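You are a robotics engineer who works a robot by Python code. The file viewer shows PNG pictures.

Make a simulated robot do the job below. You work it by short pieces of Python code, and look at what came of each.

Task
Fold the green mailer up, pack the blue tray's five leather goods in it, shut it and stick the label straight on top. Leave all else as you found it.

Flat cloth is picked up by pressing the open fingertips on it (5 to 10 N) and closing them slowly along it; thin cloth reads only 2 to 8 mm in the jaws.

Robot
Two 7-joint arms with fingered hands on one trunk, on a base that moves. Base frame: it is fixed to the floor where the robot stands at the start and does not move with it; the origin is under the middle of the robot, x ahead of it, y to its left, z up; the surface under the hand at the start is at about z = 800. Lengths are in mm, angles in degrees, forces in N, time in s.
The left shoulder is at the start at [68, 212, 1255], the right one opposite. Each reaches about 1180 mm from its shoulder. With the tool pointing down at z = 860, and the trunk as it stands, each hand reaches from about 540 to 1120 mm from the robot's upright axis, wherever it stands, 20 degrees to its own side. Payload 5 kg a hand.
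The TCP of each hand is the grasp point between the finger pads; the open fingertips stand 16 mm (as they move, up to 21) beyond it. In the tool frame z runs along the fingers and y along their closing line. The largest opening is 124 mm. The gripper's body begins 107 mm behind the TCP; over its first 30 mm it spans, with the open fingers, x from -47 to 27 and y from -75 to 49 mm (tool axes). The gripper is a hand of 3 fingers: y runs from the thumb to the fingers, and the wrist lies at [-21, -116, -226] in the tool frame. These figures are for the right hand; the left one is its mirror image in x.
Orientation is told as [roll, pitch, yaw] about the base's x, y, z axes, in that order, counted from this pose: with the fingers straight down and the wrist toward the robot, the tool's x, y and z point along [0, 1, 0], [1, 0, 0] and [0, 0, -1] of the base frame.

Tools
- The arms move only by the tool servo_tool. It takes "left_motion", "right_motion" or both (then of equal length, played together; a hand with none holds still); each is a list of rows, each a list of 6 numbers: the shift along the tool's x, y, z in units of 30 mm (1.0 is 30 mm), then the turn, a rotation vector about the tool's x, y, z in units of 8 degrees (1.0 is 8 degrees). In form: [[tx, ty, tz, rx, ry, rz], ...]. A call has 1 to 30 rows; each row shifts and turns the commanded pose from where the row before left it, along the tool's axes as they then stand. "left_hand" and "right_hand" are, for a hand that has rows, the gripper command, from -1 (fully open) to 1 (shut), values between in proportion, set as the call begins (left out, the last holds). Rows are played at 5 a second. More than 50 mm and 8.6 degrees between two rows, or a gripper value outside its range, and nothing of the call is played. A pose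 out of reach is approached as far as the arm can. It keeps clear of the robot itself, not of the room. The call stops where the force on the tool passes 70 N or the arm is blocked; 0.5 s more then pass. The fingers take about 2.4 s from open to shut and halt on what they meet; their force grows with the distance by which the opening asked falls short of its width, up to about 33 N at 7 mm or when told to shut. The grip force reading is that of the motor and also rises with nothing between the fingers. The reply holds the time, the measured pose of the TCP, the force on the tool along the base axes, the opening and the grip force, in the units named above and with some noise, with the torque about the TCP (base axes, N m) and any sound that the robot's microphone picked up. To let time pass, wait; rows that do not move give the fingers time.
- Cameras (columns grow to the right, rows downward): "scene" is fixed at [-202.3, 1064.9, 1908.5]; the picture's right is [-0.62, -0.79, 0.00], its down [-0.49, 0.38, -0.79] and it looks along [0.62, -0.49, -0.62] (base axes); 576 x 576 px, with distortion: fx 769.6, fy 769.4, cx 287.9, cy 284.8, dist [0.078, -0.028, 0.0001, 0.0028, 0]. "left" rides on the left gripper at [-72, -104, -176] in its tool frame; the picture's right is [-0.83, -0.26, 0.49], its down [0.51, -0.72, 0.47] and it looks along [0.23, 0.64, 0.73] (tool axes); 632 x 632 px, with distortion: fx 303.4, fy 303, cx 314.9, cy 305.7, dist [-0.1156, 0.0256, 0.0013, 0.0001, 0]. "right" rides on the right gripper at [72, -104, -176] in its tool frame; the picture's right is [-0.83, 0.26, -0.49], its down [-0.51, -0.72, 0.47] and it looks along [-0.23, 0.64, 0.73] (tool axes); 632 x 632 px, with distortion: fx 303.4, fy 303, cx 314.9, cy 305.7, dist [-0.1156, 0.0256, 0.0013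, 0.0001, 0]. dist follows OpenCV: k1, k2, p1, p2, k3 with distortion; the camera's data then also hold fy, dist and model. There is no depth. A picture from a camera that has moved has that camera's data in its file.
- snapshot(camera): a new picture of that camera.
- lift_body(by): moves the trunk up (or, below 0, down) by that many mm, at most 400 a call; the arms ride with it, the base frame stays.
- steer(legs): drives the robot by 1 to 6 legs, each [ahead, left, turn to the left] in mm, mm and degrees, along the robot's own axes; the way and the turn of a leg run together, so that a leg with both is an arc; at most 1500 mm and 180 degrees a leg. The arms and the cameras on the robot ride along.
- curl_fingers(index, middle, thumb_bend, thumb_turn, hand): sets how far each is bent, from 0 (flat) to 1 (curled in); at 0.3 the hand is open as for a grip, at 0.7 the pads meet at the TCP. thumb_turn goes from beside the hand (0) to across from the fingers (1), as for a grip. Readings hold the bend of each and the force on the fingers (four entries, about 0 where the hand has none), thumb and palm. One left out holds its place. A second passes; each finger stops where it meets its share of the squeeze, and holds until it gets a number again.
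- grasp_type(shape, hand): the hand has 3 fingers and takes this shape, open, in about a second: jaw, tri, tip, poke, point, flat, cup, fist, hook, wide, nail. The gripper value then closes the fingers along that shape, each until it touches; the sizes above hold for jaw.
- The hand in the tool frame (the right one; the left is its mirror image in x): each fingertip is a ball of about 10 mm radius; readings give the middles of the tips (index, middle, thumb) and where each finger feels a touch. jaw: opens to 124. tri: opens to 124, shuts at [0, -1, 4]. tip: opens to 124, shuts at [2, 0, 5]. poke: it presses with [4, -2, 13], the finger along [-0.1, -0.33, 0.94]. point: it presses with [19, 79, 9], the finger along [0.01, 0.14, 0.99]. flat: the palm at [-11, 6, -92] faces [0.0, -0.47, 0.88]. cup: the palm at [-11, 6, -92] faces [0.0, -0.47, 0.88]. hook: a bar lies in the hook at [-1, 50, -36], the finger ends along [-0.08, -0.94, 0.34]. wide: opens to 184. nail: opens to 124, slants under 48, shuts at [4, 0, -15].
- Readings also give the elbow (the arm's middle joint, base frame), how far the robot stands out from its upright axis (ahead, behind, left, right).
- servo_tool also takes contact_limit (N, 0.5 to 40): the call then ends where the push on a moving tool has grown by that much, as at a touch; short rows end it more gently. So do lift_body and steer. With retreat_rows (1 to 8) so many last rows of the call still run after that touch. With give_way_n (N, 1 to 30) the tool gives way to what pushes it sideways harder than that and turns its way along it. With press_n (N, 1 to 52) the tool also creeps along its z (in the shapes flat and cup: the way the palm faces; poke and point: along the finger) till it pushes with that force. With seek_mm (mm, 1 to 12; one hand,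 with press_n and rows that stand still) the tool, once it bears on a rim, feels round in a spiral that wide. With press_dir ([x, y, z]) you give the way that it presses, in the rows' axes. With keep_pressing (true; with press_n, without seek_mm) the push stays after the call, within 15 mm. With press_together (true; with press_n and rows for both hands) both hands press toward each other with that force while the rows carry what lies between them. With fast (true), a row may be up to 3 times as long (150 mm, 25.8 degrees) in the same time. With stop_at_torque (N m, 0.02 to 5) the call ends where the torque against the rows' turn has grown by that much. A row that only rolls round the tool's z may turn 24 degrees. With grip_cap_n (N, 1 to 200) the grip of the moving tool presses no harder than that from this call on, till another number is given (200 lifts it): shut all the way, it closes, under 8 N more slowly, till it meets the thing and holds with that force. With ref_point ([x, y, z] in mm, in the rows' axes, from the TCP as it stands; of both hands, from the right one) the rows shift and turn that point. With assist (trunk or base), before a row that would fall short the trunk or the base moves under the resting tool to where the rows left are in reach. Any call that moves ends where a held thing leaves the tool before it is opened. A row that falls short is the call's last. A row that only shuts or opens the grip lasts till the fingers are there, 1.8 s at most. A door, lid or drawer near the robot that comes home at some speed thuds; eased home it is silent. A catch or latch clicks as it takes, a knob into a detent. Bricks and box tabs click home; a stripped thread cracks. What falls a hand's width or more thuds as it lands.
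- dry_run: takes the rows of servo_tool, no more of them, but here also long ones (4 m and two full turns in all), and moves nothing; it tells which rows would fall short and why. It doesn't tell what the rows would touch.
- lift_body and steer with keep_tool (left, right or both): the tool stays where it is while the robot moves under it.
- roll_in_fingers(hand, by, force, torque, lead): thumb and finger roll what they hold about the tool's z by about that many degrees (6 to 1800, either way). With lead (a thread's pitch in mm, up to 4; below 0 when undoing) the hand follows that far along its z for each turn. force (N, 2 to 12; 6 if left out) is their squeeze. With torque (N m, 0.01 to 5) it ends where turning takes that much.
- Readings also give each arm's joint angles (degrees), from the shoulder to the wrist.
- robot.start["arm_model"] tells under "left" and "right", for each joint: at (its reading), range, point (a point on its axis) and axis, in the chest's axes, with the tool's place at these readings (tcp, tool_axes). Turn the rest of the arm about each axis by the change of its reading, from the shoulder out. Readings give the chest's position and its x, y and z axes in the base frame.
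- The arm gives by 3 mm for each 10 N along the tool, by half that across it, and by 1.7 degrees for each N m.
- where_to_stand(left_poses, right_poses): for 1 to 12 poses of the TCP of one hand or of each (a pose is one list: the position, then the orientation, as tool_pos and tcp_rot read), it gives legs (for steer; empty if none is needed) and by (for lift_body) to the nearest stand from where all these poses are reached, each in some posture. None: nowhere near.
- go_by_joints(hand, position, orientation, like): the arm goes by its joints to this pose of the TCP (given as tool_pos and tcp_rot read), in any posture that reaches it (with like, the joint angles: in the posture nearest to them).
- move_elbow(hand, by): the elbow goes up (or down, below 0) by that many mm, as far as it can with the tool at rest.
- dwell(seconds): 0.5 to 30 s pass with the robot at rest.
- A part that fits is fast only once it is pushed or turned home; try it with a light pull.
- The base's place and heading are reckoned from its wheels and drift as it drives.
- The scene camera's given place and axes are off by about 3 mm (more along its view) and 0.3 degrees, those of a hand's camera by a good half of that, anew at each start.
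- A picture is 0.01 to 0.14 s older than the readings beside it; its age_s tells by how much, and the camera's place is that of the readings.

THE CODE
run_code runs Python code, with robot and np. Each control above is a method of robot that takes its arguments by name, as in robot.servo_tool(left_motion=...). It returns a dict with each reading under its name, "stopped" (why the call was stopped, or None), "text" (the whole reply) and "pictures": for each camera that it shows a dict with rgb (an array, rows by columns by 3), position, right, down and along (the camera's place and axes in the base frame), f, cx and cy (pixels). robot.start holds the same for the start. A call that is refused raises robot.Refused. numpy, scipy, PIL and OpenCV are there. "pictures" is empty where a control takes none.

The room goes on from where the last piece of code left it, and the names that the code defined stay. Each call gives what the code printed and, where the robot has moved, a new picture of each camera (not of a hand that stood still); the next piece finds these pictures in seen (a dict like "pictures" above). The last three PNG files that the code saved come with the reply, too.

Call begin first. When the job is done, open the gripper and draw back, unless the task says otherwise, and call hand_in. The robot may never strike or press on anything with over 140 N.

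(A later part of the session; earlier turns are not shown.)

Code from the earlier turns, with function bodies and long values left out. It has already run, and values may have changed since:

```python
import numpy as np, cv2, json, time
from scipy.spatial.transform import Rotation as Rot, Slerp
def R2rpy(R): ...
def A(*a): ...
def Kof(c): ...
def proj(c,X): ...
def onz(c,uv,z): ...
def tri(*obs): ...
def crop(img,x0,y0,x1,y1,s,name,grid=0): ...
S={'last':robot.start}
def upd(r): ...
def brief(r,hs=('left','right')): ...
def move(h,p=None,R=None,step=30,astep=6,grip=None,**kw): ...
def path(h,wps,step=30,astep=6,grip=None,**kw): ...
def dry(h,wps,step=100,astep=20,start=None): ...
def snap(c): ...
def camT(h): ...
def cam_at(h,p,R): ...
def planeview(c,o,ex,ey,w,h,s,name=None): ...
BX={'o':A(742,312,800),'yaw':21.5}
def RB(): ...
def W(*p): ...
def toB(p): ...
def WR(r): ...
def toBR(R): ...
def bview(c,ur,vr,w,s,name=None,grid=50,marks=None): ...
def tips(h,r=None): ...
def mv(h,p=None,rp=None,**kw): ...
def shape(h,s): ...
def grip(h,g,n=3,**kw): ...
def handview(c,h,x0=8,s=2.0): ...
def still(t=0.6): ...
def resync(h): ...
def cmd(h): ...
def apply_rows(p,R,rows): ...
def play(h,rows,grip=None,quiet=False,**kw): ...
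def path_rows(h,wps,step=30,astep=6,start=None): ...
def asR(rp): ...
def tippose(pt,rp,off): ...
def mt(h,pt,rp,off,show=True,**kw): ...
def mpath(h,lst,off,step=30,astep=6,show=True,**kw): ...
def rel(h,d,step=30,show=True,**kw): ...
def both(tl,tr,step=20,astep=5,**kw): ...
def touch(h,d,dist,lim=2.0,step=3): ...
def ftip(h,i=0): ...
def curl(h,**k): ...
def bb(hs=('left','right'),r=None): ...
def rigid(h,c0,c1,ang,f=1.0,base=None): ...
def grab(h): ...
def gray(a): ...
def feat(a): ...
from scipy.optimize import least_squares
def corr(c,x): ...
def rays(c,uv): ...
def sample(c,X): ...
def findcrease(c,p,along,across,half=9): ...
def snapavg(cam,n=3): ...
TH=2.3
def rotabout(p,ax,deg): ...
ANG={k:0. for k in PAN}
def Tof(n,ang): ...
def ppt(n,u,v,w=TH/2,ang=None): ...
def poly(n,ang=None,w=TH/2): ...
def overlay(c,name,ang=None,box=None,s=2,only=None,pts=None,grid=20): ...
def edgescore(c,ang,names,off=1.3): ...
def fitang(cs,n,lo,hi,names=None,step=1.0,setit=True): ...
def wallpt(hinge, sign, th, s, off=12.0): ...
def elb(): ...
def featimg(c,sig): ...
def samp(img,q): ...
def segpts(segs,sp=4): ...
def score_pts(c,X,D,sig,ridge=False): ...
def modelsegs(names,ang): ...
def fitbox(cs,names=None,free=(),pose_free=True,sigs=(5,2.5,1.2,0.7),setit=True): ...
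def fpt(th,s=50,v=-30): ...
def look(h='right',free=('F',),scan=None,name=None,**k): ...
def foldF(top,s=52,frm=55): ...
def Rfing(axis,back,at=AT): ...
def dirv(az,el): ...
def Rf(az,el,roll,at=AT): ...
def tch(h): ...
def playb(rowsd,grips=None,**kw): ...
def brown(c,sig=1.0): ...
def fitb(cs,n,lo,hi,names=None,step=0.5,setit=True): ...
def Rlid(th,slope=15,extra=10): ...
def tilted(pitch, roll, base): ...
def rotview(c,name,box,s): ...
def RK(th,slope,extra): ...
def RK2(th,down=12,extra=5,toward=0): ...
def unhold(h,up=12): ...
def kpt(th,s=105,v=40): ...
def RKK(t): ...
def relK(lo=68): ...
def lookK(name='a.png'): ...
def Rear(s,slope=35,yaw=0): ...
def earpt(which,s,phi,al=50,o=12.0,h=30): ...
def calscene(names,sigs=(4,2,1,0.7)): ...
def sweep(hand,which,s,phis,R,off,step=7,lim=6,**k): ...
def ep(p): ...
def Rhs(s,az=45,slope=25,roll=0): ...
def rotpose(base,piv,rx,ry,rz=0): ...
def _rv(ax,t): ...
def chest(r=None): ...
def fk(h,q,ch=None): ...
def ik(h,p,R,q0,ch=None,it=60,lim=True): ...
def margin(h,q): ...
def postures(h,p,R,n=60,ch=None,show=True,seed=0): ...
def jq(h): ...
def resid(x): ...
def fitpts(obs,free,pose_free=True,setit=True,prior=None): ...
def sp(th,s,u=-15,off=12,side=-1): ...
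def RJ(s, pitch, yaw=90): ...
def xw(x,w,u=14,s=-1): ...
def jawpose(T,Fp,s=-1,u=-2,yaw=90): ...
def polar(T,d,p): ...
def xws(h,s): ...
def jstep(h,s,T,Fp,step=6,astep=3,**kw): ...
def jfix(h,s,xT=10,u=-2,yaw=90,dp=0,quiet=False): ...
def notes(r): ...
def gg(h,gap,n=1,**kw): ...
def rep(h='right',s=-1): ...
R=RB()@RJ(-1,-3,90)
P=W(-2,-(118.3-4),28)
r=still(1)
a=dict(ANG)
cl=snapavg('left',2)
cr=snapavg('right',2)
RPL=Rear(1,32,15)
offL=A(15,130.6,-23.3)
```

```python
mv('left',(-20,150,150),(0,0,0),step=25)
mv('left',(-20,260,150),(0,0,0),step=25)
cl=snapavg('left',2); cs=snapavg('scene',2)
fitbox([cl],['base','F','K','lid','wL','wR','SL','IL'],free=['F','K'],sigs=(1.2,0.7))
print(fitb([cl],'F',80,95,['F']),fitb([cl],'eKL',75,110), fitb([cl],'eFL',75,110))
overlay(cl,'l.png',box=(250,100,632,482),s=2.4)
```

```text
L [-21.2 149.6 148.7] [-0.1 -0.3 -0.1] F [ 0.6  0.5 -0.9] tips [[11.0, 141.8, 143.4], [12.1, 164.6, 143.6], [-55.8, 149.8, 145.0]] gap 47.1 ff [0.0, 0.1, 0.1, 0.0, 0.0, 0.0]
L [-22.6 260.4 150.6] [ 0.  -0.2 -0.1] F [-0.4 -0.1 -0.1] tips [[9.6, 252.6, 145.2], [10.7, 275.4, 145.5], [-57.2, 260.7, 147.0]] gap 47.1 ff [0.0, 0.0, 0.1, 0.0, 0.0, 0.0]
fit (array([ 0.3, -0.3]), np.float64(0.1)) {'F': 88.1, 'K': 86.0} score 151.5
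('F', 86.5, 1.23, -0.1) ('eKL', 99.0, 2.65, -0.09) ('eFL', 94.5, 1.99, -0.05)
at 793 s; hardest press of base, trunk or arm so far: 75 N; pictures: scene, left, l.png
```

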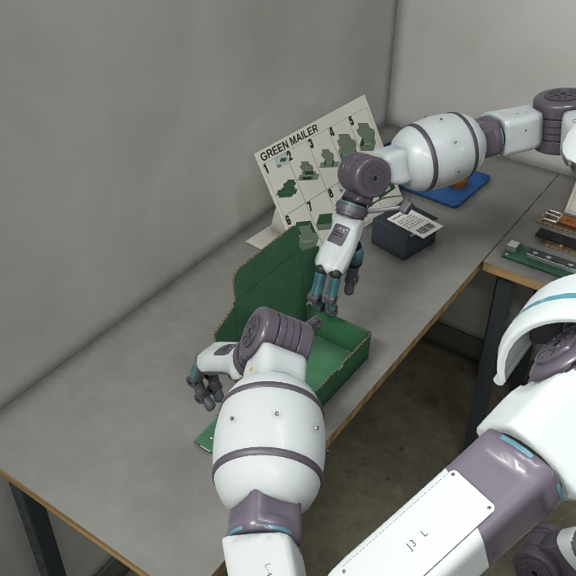

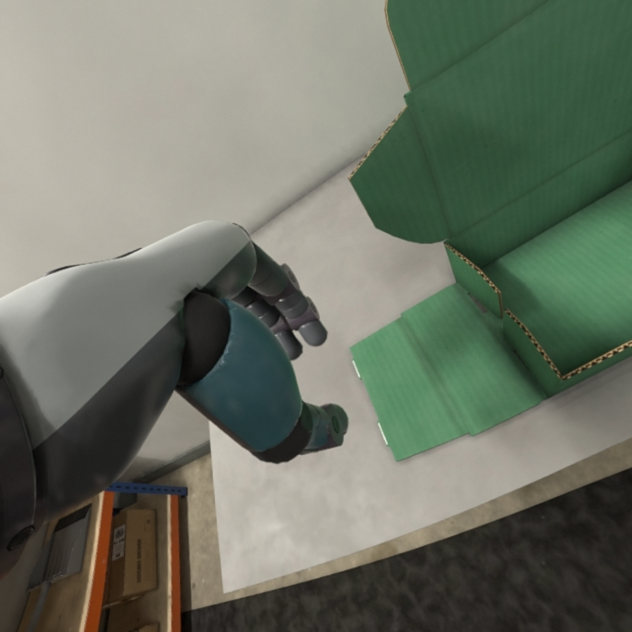

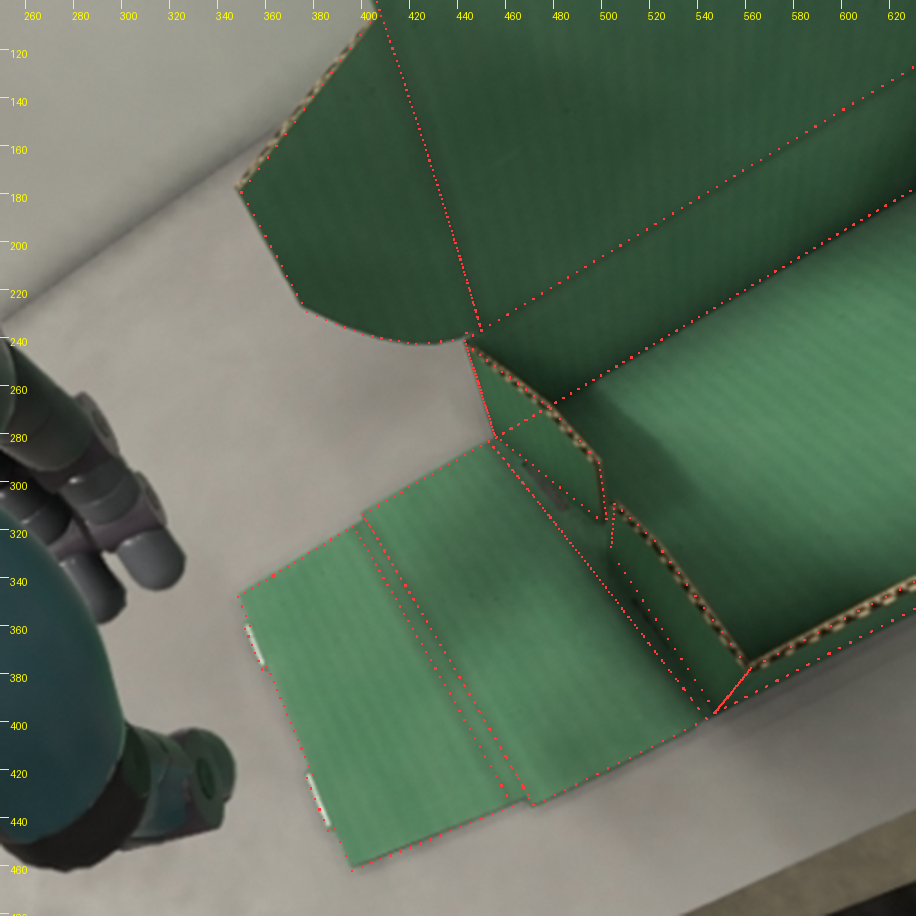

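```python
resync('right')
mv('right',(-1,-114.8,128),RJ(-1,0,90),step=10)
mv('right',(-1,-114.8,54),RJ(-1,0,90),step=12)
grip('right',1.0,n=6,grip_cap_n=30); bb('right')
mv('left',(-10,200,150),RJ(1,0,90),step=25,astep=7); elb(); print(jq('left'))
t=np.array(S['last']['left_fingertips']); offLF=t[:2].mean(0); print(offLF)
mpath('left',[((1,80,140),RJ(1,0,90)),((1,82,42),RJ(1,0,90))],offLF,step=20)
mt('left',(1,110,42),RJ(1,0,90),offLF,step=4)
still(0.5); bb()
mpath('left',[((1,84,42),RJ(1,0,90)),((1,82,140),RJ(1,0,90)),((-10,200,150),RJ(1,0,90))],offLF,step=20)
cr=snapavg('right',2); cl=snapavg('left',2); print(fitb([cl,cr],'eKL',75,110), fitb([cl,cr],'eFL',75,110)); overlay(cl,'l.png',s=1.4)
```

```text
R [  -0.5 -115.8  128.5] [-0.   0.1 89.9] F [-1.  -0.2  0.4] tips [[-9.7, -81.3, 123.5], [15.6, -81.7, 122.6], [-0.6, -151.7, 123.8]] gap 48.5 ff [0.0, 0.0, 0.0, 0.0, 0.0, 0.1]
R [  -1.1 -116.    53.3] [ 0.1  0.3 89.9] F [0.2 0.2 0.1] tips [[-10.4, -81.5, 48.2], [14.9, -81.9, 47.3], [-1.3, -151.9, 48.7]] gap 48.5 ff [0.0, 0.0, 0.1, 0.0, 0.1, 0.1]
R [  -1.2 -116.2   53.6] [ 0.1  0.2 89.9] F [ 0.2 -0.4  0.6] tips [[-10.2, -105.2, 49.3], [13.9, -103.7, 48.3], [-0.7, -129.1, 50.9]] gap 4.9 ff [17.9, 9.5, 0.0, 0.1, 27.5, 0.0]
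L [-10.8 198.9 149.1] [  0.1  -0.1 -90.3] F [ 0.4 -1.1  0.4] tips [[-18.6, 166.7, 143.6], [4.2, 165.6, 144.0], [-10.4, 233.5, 145.5]] gap 47.1 ff [0.0, 0.1, 0.1, 0.0, 0.1, 0.0]
elbows [-331.  585.  283.] [-235. -584.  350.]
[ 71.2  58.3 -44.3 112.6  98.7 -77.4 -46.9]
[ 3.7  32.7   5.35]
L [ -3.8 114.2  46.8] [  0.1  -0.1 -90. ] F [-0.1 -0.3 -0.7] tips [[-11.5, 82.0, 41.3], [11.3, 80.9, 41.7], [-3.5, 148.8, 43.2]] gap 47.4 ff [0.0, 0.0, 0.1, 0.0, 0.0, 0.1]
L [ -3.9 142.5  47.5] [  0.2  -0.1 -90. ] F [-0.4  0.1  0.1] tips [[-11.6, 110.3, 42.0], [11.2, 109.3, 42.4], [-3.7, 177.1, 43.9]] gap 47.4 ff [0.1, 0.0, 0.0, 0.1, 0.0, 0.1]
L [ -3.8 142.4  47.5] [  0.2  -0.1 -90. ] F [-0.  -0.1  0.1] tips [[-11.5, 110.2, 42.0], [11.3, 109.2, 42.4], [-3.5, 177.0, 43.9]] gap 47.4 ff [0.2, 0.2, 0.0, 0.0, 0.0, 0.0]
R [  -1.1 -116.2   53.6] [ 0.1  0.2 89.8] F [-0.2 -1.4  0.6] tips [[-12.3, -105.0, 49.1], [14.2, -104.0, 49.3], [-2.5, -129.5, 50.3]] gap 4.7 ff [20.2, 9.3, 0.1, 0.0, 29.6, 0.0]
L [-13.1 232.8 155.1] [  0.2  -0.1 -90. ] F [ 0.4 -0.3  0.2] tips [[-20.8, 200.6, 149.6], [2.0, 199.6, 150.0], [-12.8, 267.4, 151.5]] gap 47.4 ff [0.1, 0.1, 0.1, 0.0, 0.0, 0.0]
('eKL', 91.5, 0.2, -0.03) ('eFL', 85.0, 1.06, 0.02)
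at 810 s; hardest press of base, trunk or arm so far: 75 N; pictures: scene, right, left, l.png
```

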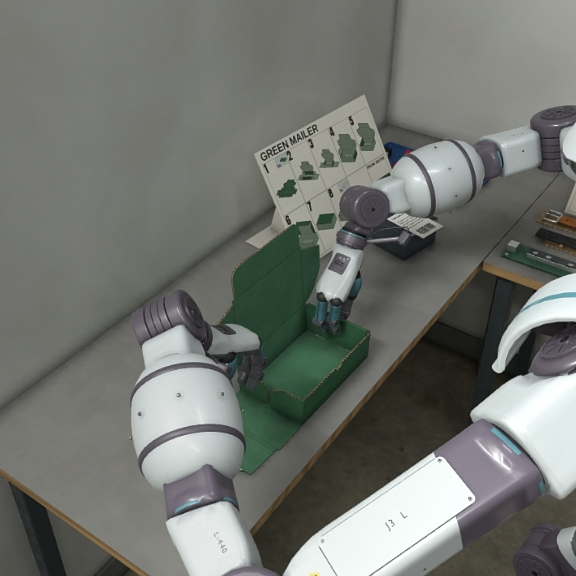

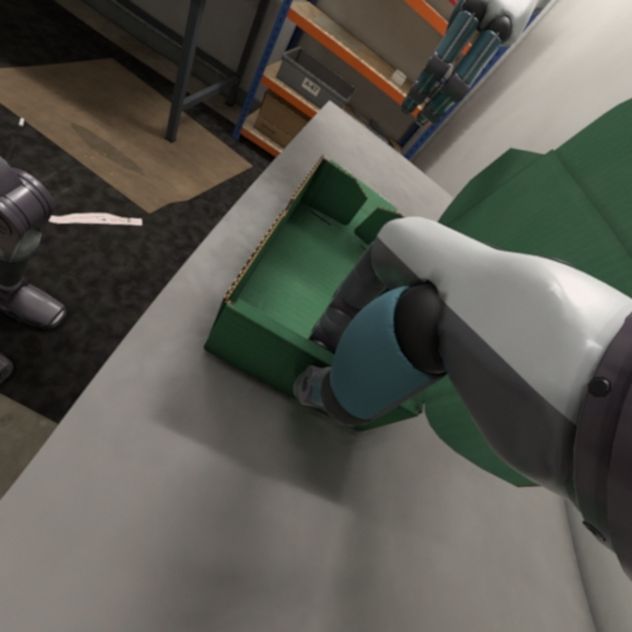

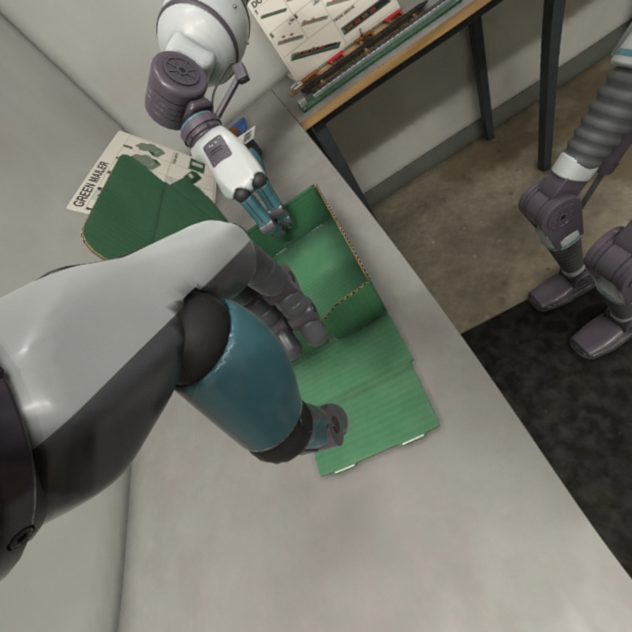

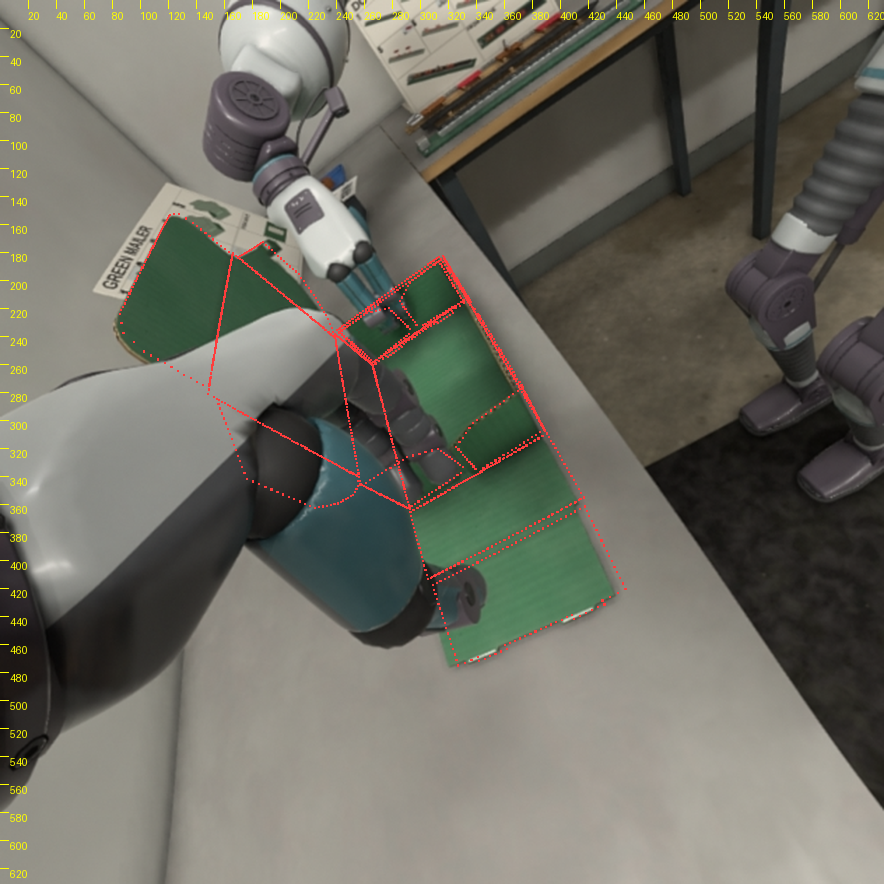

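```python
mv('left',(-30,380,200),RJ(1,0,85),step=25)
shape('left','flat'); grip('left',-1,n=2,grip_cap_n=200) if False else None
print(S['last']['left_fingertips'])
tp=tippose((-20,320,170),RPL,offL)
q,ok=ik('left',*tp,[45,72,-35,110,135,-50,94]); print(q.round(),ok)
r=upd(robot.go_by_joints(hand='left',position=[float(x) for x in tp[0]],orientation=[float(x) for x in R2rpy(tp[1])],like=[float(x) for x in q])); resync('left'); bb(); elb(); print(jq('left'),S['last']['left_fingertips'])
offL=ftip('left',1)
mpath('left',[((-12,310,60),RPL),((-12,300,19),RPL)],offL,step=20); elb()
resync('right'); Pr=(cmd('right')[0].copy(),cmd('right')[1].copy())
move('right',*rotpose(Pr,(0,-118.3,0),10,0),step=2,astep=2,quiet=True); bb('right')
cs=snapavg('scene',2); cl=snapavg('left',2); crop(cs,150,250,400,500,3.5,'s.png',grid=20)
```

```text
L [-30.5 379.8 199.1] [  0.    0.  -84.9] F [-0.3  0.8  0.2] tips [[-35.3, 347.0, 193.6], [-12.5, 348.0, 193.9], [-33.4, 414.3, 195.6]] gap 47.4 ff [0.1, 0.0, 0.0, 0.1, 0.1, 0.0]
[[-16.5, 115.6, -27.1], [14.8, 122.0, -15.2], [-56.3, 67.0, -56.6]]
[ 35.  93. -25. 109. 163. -54.  85.] True
L [ -8.  337.4 302.4] [179.9  73.6 -74.8] F [ 0.6  0.2 -0.4] tips [[8.9, 337.2, 179.4], [-18.5, 320.2, 169.5], [32.2, 385.9, 219.9]] gap 0.0 ff [0.0, 0.0, 0.1, 0.1, 0.1, 0.0]
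R [  -1.4 -116.3   53.6] [-0.1  0.1 89.9] F [ 0.2 -0.3  0.7] tips [[-9.0, -107.1, 50.2], [13.2, -106.2, 50.1], [-0.1, -130.0, 49.6]] gap 3.7 ff [17.2, 9.2, 0.0, 0.1, 26.6, 0.0]
elbows [-507.  666.  469.] [-234. -586.  356.]
[ 39.   92.5 -28.4 108.8 162.7 -53.7  85.9] [[-16.3, 119.3, -30.3], [14.6, 131.4, -24.3], [-51.6, 68.9, -58.0]]
L [ -2.9 317.1 150.1] [179.7  73.8 -75.7] F [ 0.7 -0.4 -0.6] tips [[13.8, 317.1, 27.1], [-13.9, 300.5, 17.2], [37.8, 365.4, 67.7]] gap 0.0 ff [0.1, 0.0, 0.0, 0.1, 0.0, 0.0]
elbows [-493.  660.  342.] [-234. -586.  356.]
R [  -0.2 -125.8   53.4] [-0.1 -9.7 90.2] F [ 0.5 -0.3 -0.6] tips [[-5.3, -115.2, 51.0], [16.4, -113.9, 50.8], [1.2, -137.7, 48.2]] gap 4.5 ff [18.7, 9.1, 0.0, 0.1, 27.8, 0.1]
at 820 s; hardest press of base, trunk or arm so far: 75 N; pictures: scene, right, left, s.png
```

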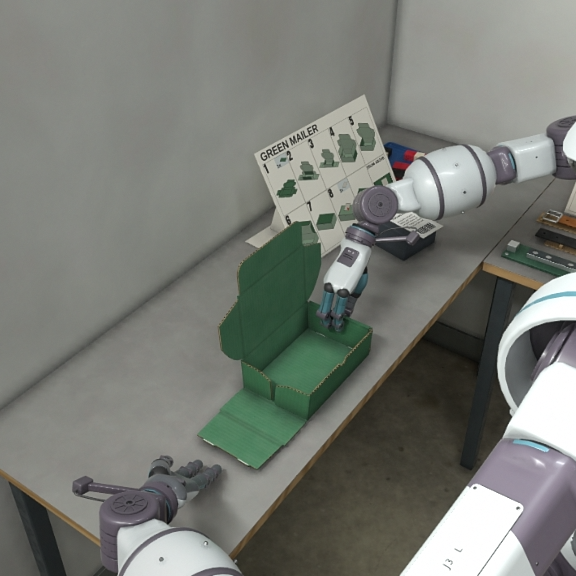

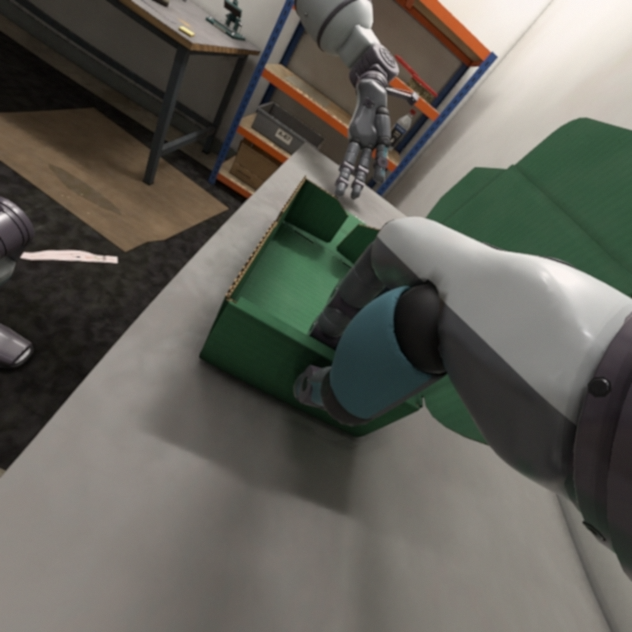

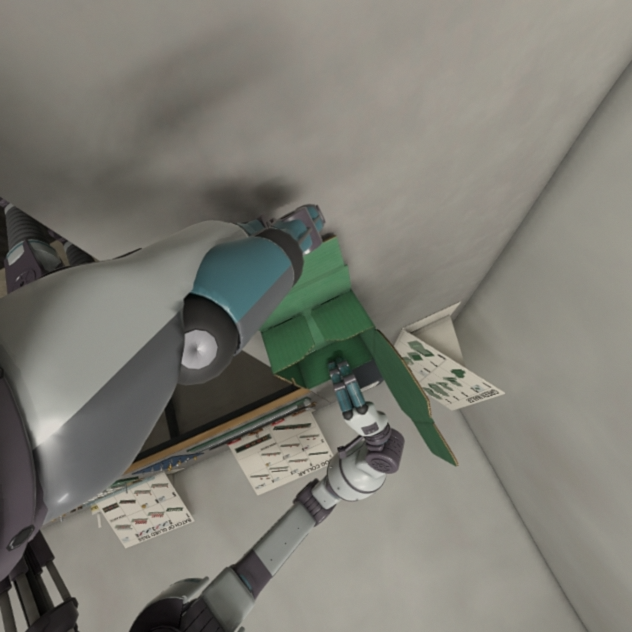

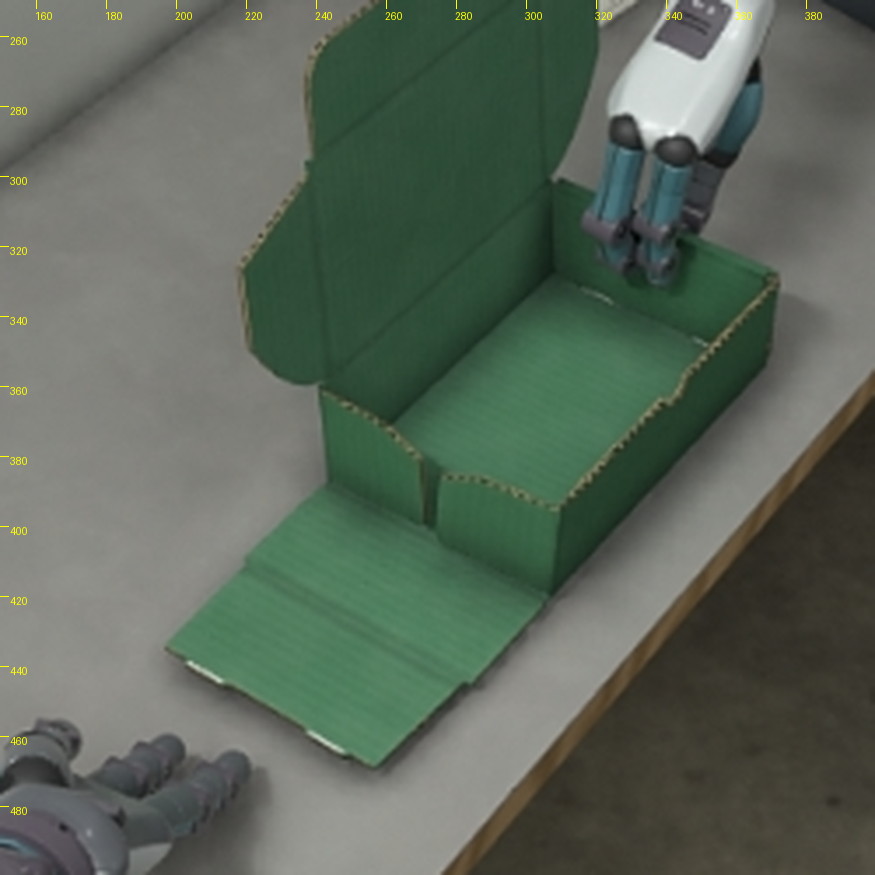

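```python
for k in range(8):
    r=rel('right',(0,0,-1),step=1,show=False); F=A(r['right_ft_force'])@RB(); print(F.round(1),end=' ')
    if F[2]>8: break
print()
r=rel('right',(0,-9,0),step=2)
cs=snapavg('scene',2); crop(cs,150,250,400,500,3.5,'s.png',grid=20)
```

```text
[0.5 0.1 0.4] [-0.9  0.4  2.2] [-0.6 -0.   4.8] [0.3 0.4 6.2] [-0.6 -1.2  9.1] 
R [  -0.4 -132.3   52.1] [ -0.3 -10.   90.3] F [0.5 3.  8. ] tips [[-5.6, -121.8, 49.8], [14.8, -120.8, 49.6], [0.9, -144.3, 46.8]] gap 5.5 ff [20.6, 11.1, 0.0, 0.0, 28.1, 0.1]
at 823 s; hardest press of base, trunk or arm so far: 75 N; pictures: scene, right, s.png
```

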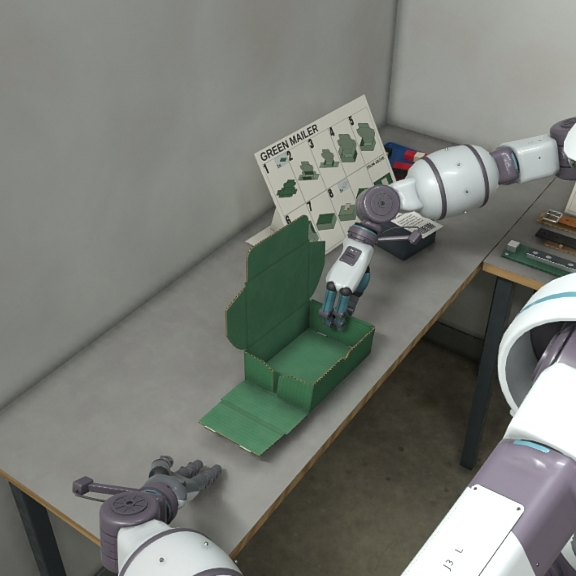

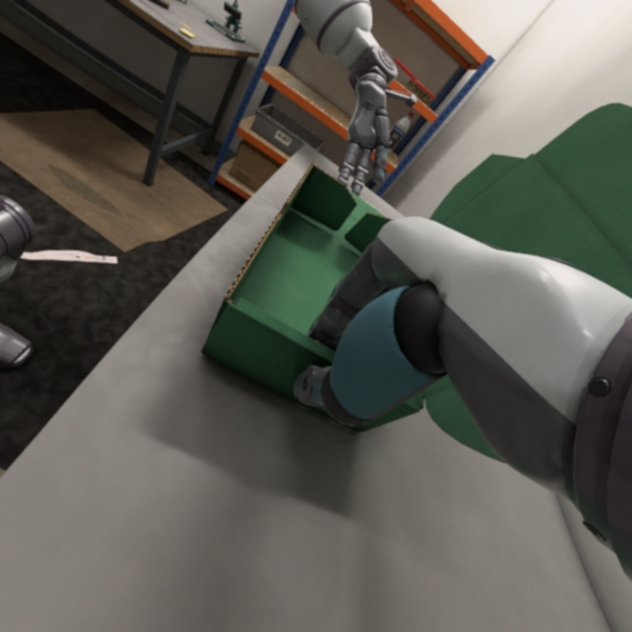

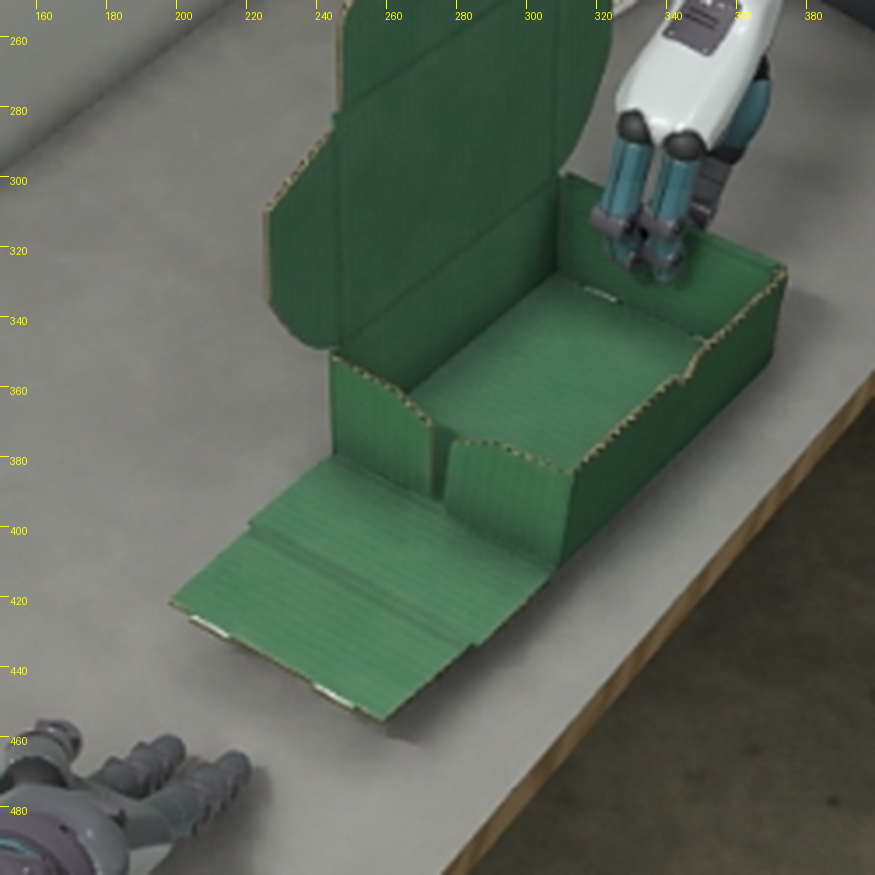

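```python
r=rel('right',(0,-2.5,-0.5),step=1.5)
cs=snapavg('scene',2); cl=snapavg('left',2); crop(cs,150,330,330,510,5,'s.png',grid=10); crop(cl,250,180,430,360,5,'l.png',grid=10)
```

```text
R [   1.3 -135.5   53.8] [ -0.3 -10.   90.3] F [-1.8  2.2  6.8] tips [[-3.8, -124.9, 51.5], [16.6, -123.9, 51.3], [2.7, -147.4, 48.5]] gap 5.4 ff [20.7, 10.5, 0.0, 0.0, 27.6, 0.1]
at 824 s; hardest press of base, trunk or arm so far: 75 N; pictures: scene, s.png, l.png
```

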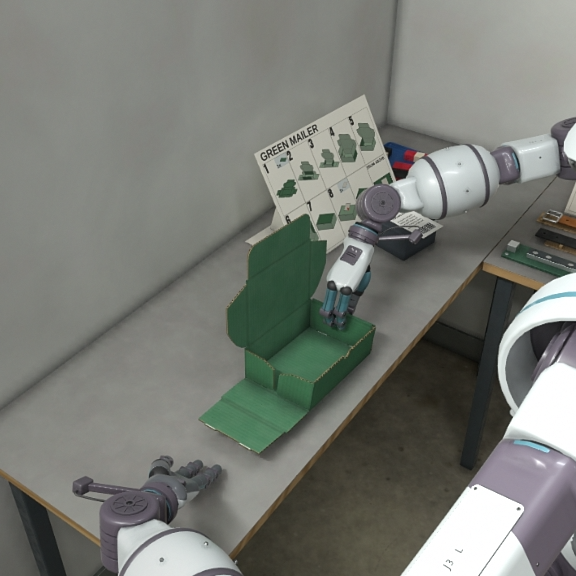

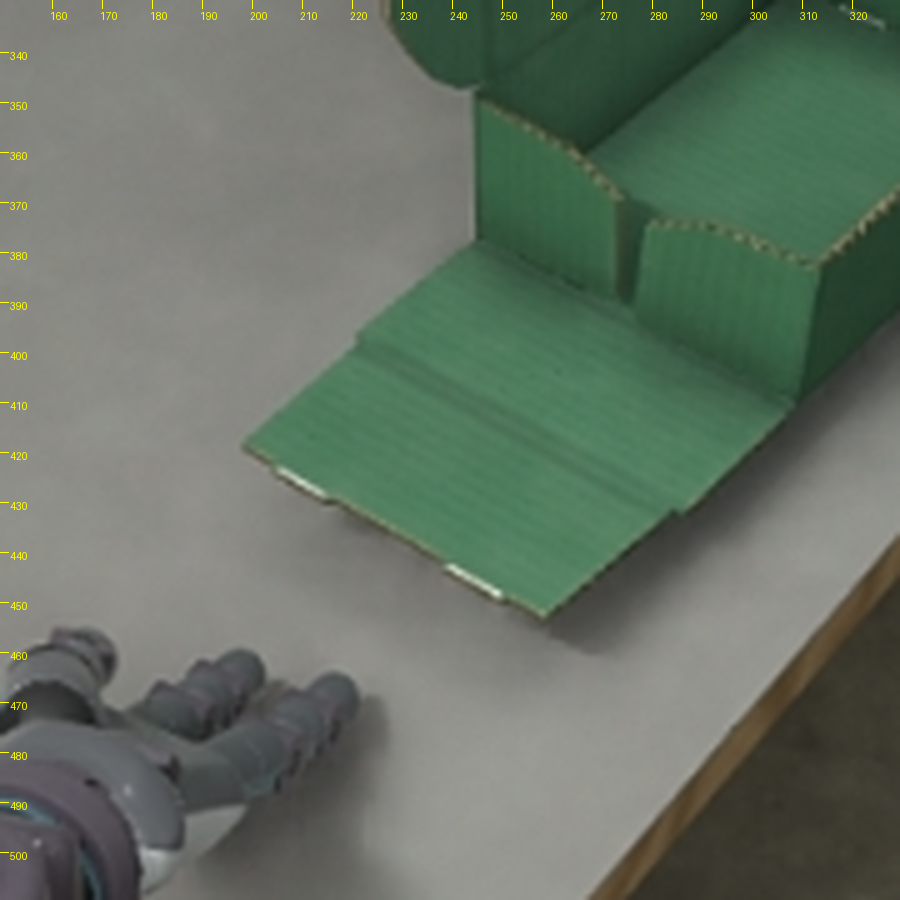

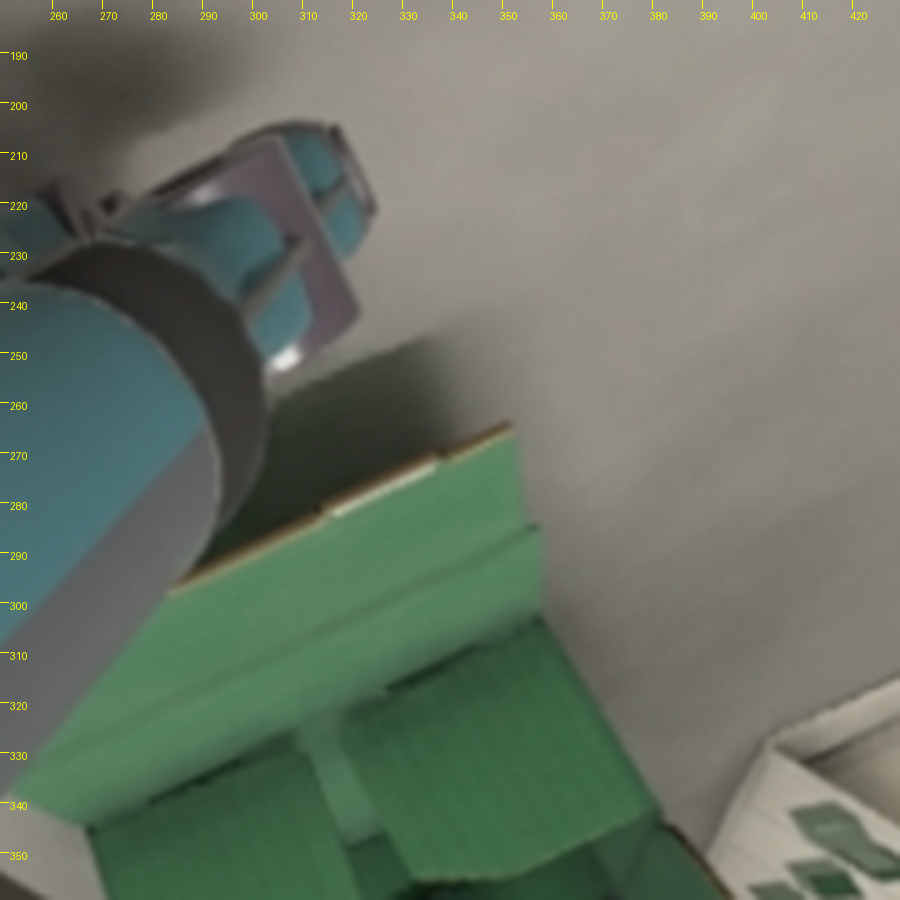

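```python
X,e=tri((cs,(198,419)),(cl,(351.5,264.5))); Xb=toB(X); print(Xb,e, toB(onz(cs,(258.5,453),X[2])))
if Xb[2]>38:
    mt('left',(-14,Xb[1]-24,17),RPL,offL,step=8)
cs=snapavg('scene',2); crop(cs,150,330,330,510,5,'s.png',grid=10)
```

```text
[ 72.30236234 242.86007298  46.20533407] [0.8, 0.8] [-66.17050745 243.5805089   46.20533407]
L [ -5.5 235.8 149.3] [179.8  73.9 -75.7] F [ 0.2 -0.3  0.1] tips [[11.2, 236.0, 26.3], [-16.5, 219.5, 16.3], [35.2, 284.1, 67.0]] gap 0.0 ff [0.0, 0.0, 0.0, 0.1, 0.0, 0.0]
at 827 s; hardest press of base, trunk or arm so far: 75 N; pictures: scene, left, s.png
```

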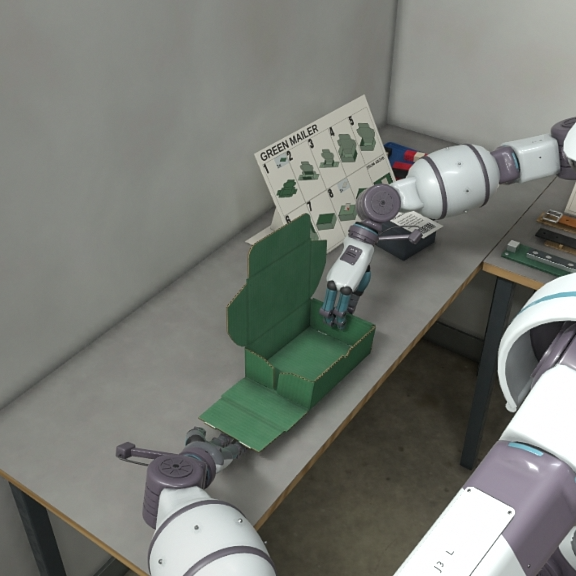

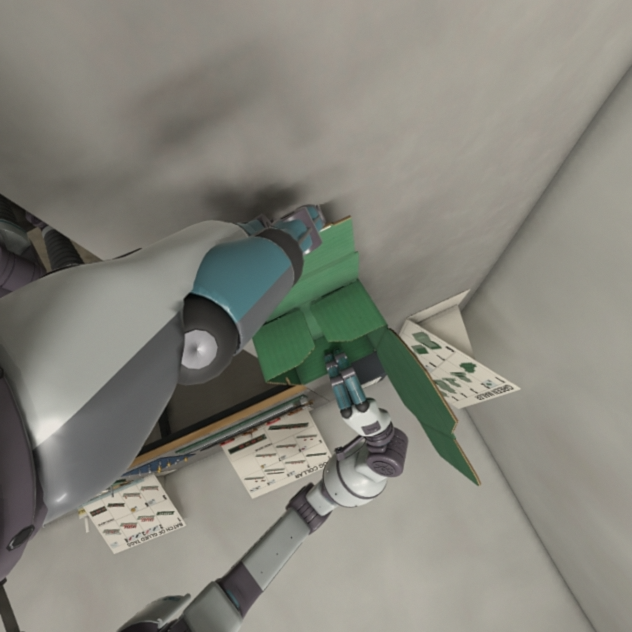

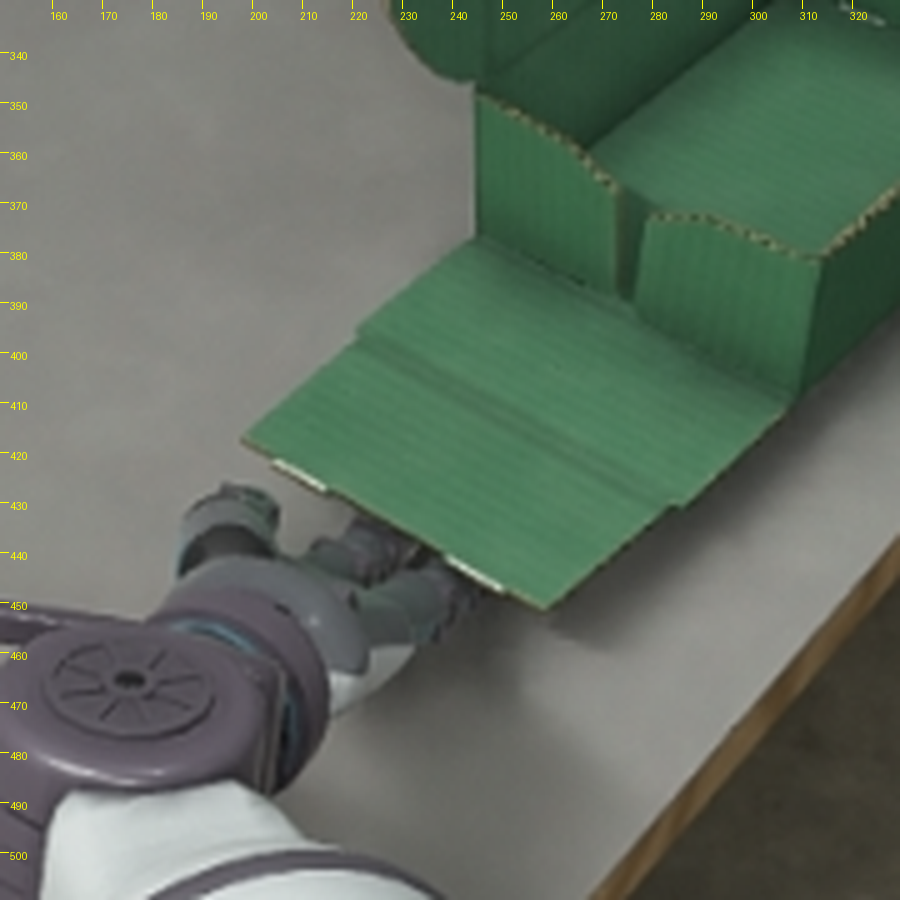

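```python
mt('left',(-14,212,18),RPL,offL,step=4)
resync('right'); p,R=cmd('right')
move('right',p+RB()@A(0,6,0.5),RB()@RJ(-1,0,90),step=1.5,astep=2.5,quiet=True); bb()
gg('right',46,n=4); bb()
resync('right'); rel('right',(0,0,80),step=15)
cs=snapavg('scene',2); cr=snapavg('right',2); crop(cs,150,250,400,500,3.5,'s.png',grid=20)
```

```text
L [ -6.5 231.  150.6] [179.8  73.8 -75.5] F [-0.2 -0.8  0.1] tips [[10.2, 231.1, 27.6], [-17.4, 214.4, 17.7], [34.1, 279.3, 68.2]] gap 0.0 ff [0.1, 0.1, 0.1, 0.1, 0.0, 0.0]
L [ -6.4 231.1 150.4] [179.8  73.9 -75.8] F [ 0.1 -0.1 -1.3] tips [[9.2, 231.7, 26.6], [-17.4, 214.7, 17.4], [34.4, 279.3, 68.1]] gap 119.1 ff [0.4, 0.3, 0.0, 0.0, 0.0, 0.0]
R [   1.9 -129.3   52.9] [-0.2 -0.4 90.4] F [ 2.6 -0.4  4.2] tips [[-7.9, -121.1, 50.5], [15.6, -117.9, 48.6], [3.7, -144.5, 48.5]] gap 5.0 ff [16.0, 10.2, 0.0, 0.1, 26.3, 0.1]
L [ -6.3 231.1 150.4] [179.8  73.9 -75.8] F [-0.1  0.2  0. ] tips [[10.7, 232.4, 27.9], [-17.3, 214.7, 17.4], [34.5, 279.3, 68.1]] gap 119.1 ff [0.3, 0.1, 0.1, 0.0, 0.2, 0.0]
R [   1.5 -128.9   53.1] [-0.3 -0.3 90.2] F [ 0.2  0.2 -0.7] tips [[-6.5, -96.9, 48.3], [16.8, -95.1, 48.1], [1.8, -163.6, 50.0]] gap 45.5 ff [0.0, 0.0, 0.1, 0.0, 0.1, 0.0]
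  (resync right 5.1 0.5 )
R [  -0.3 -129.9  128.5] [ 0.1  0.  90.1] F [ 0.4 -0.  -0.5] tips [[-8.4, -97.9, 123.6], [15.0, -96.2, 123.2], [-0.1, -164.7, 125.6]] gap 45.5 ff [0.0, 0.1, 0.0, 0.0, 0.1, 0.0]
at 834 s; hardest press of base, trunk or arm so far: 75 N; pictures: scene, right, left, s.png
```

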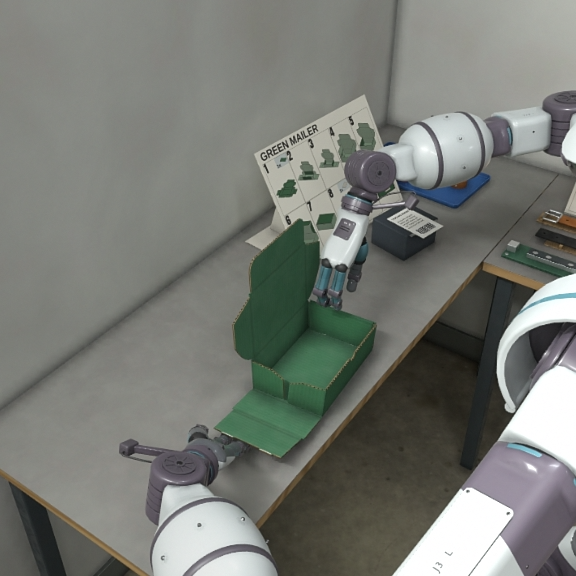

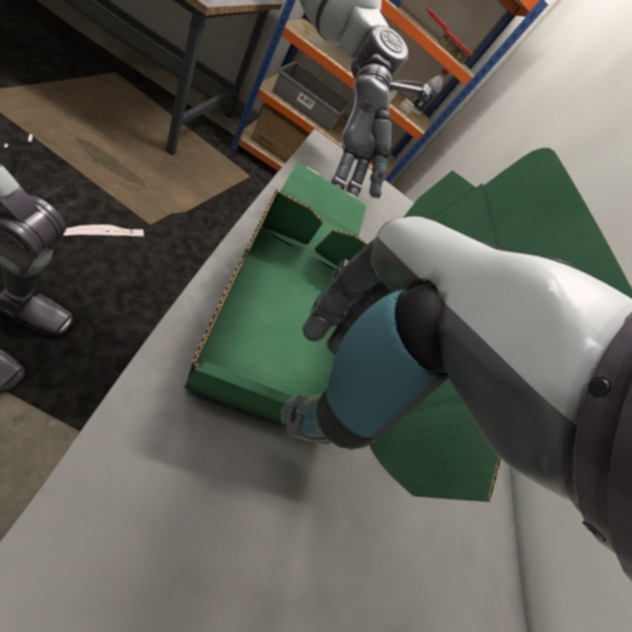

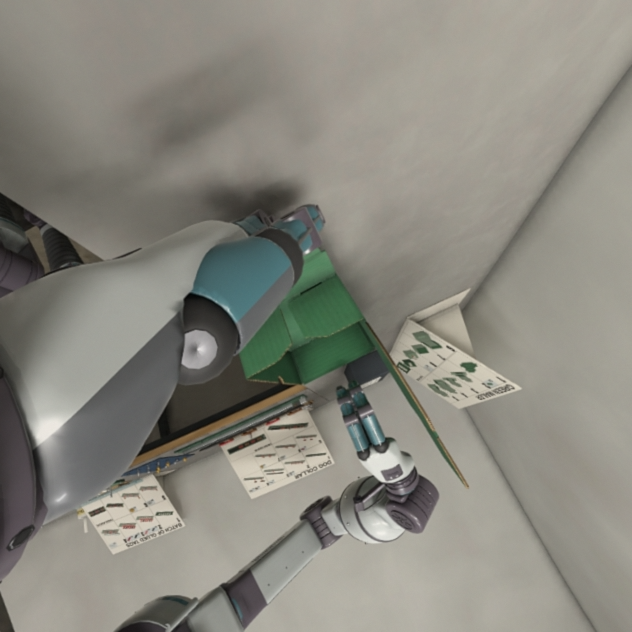

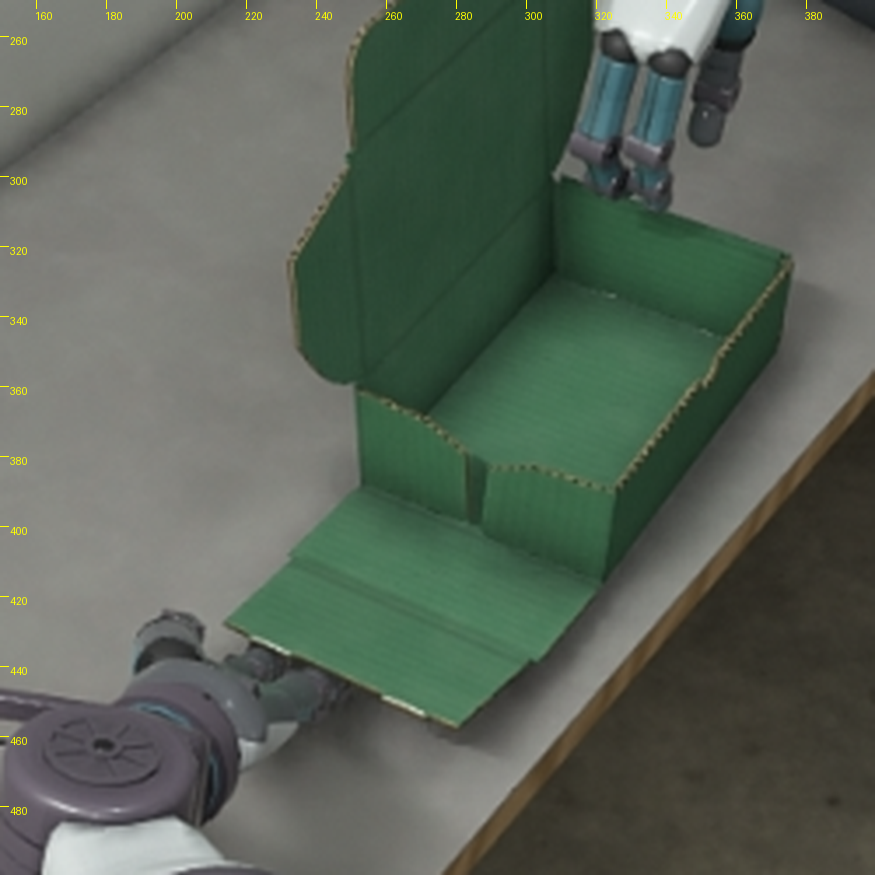

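```python
obs=[('IL',-70,265,(281,457)),('IL',70,265,(213.5,428)),('base',-75.5,118.3,(322,416)),('base',75.5,118.3,(252.5,389)),('F',-146.5,114.8,(325,389.5)),('F',-146.5,-114.8,(376,323)),('base',-75.5,-118.3,(373,349)),('K',146.2,114.8,(251.5,360.5))]
def resid(x):
    a=dict(ANG); a['SL']=x[4]; Rr=Rot.from_euler('xz',x[2:4],degrees=True).as_matrix(); o=[]
    for n,u,v,uv in obs: o+=list(proj(cs,W(Rr@(ppt(n,u,v,TH/2,a)+A(0,118.3,0))+A(x[0],x[1],0)))-A(uv))
    return np.array(o)
s=least_squares(resid,[0,-130,3,5,5]); x=s.x; print(x.round(1),s.fun.round(1))
Rr=Rot.from_euler('z',x[3],degrees=True).as_matrix(); BX['o']=W(Rr@A(0,118.3,0)+A(x[0],x[1],0)); BX['yaw']+=x[3]; ANG['SL']=x[4]; print(BX); bb()
r=dry('right',[(W(-20,-60,135),WR((0,0,45))),(W(-3,-55,130),WR((0,0,0))),(W(-3,-55,20),WR((0,0,0)))],step=40,astep=8)
postures('right',W(-3,-55,20),WR((0,0,0)),n=25); print(jq('right'))
```

```text
[   2.5 -137.2    3.9    5.9    9.6] [-0.1  0.  -0.3 -0.1 -0.6  1.1  0.3  0.9  0.8 -1.1  0.6 -0.2 -0.1 -0.7
 -0.5 -0.3]
{'o': array([658.72953147, 323.56475671, 800.        ]), 'yaw': np.float64(22.34736856952508)}
L [ 29.1 249.  150.4] [179.8  73.9 -81.7] F [ 0.2 -0.1 -0.2] tips [[46.3, 246.9, 28.3], [16.5, 233.8, 17.4], [74.7, 292.7, 68.1]] gap 119.1 ff [0.2, 0.1, 0.1, 0.0, 0.0, 0.0]
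R [  -2.1 -110.7  128.5] [ 0.1  0.  84.2] F [ 0.4 -0.1 -0.5] tips [[-6.8, -78.0, 123.6], [16.7, -78.7, 123.2], [-5.4, -145.3, 125.6]] gap 45.5 ff [0.0, 0.1, 0.0, 0.0, 0.1, 0.0]
14 rows: every row is in reach
right fingertips at the last pose, as now bent (base frame): [[704.0, 292.0, 815.0], [714.0, 271.0, 815.0], [646.0, 259.0, 817.0]]
[ 30.  -7. -13. 126.  -9. -94.   2.] m 16 elbow [-475.  -97.  -17.] wrist [-119.  -76.  246.]
[ 28. -23.  -4. 126. 163.  90. 165.] m 0 elbow [-482.   29.   15.] wrist [-119.  -77.  245.]
[ 51.  31. -45. 126.  14. -92.  48.] m 18 elbow [-373. -400.   81.] wrist [-119.  -76.  246.]
[  67.   41.  -64.  126. -158.   86. -116.] m 6 elbow [-316. -466.  173.] wrist [-119.  -76.  246.]
[ 86.  44. -85. 126.  27. -80.  78.] m 18 elbow [-265. -494.  270.] wrist [-119.  -76.  246.]
[ 111.   41. -114.  126. -149.   70.  -83.] m 15 elbow [-202. -481.  405.] wrist [-119.  -76.  246.]
[-54. 147.  48. 126.  31. -62. 111.] m 0 elbow [-164. -434.  503.] wrist [-119.  -77.  246.]
[ 129.   31. -136.  126.   31.  -60.  115.] m 11 elbow [-156. -419.  524.] wrist [-119.  -76.  246.]
[102.5  54.6 -85.7 112.6 103.  -56.5 -39.8]
at 834 s; hardest press of base, trunk or arm so far: 75 N; pictures: scene
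```

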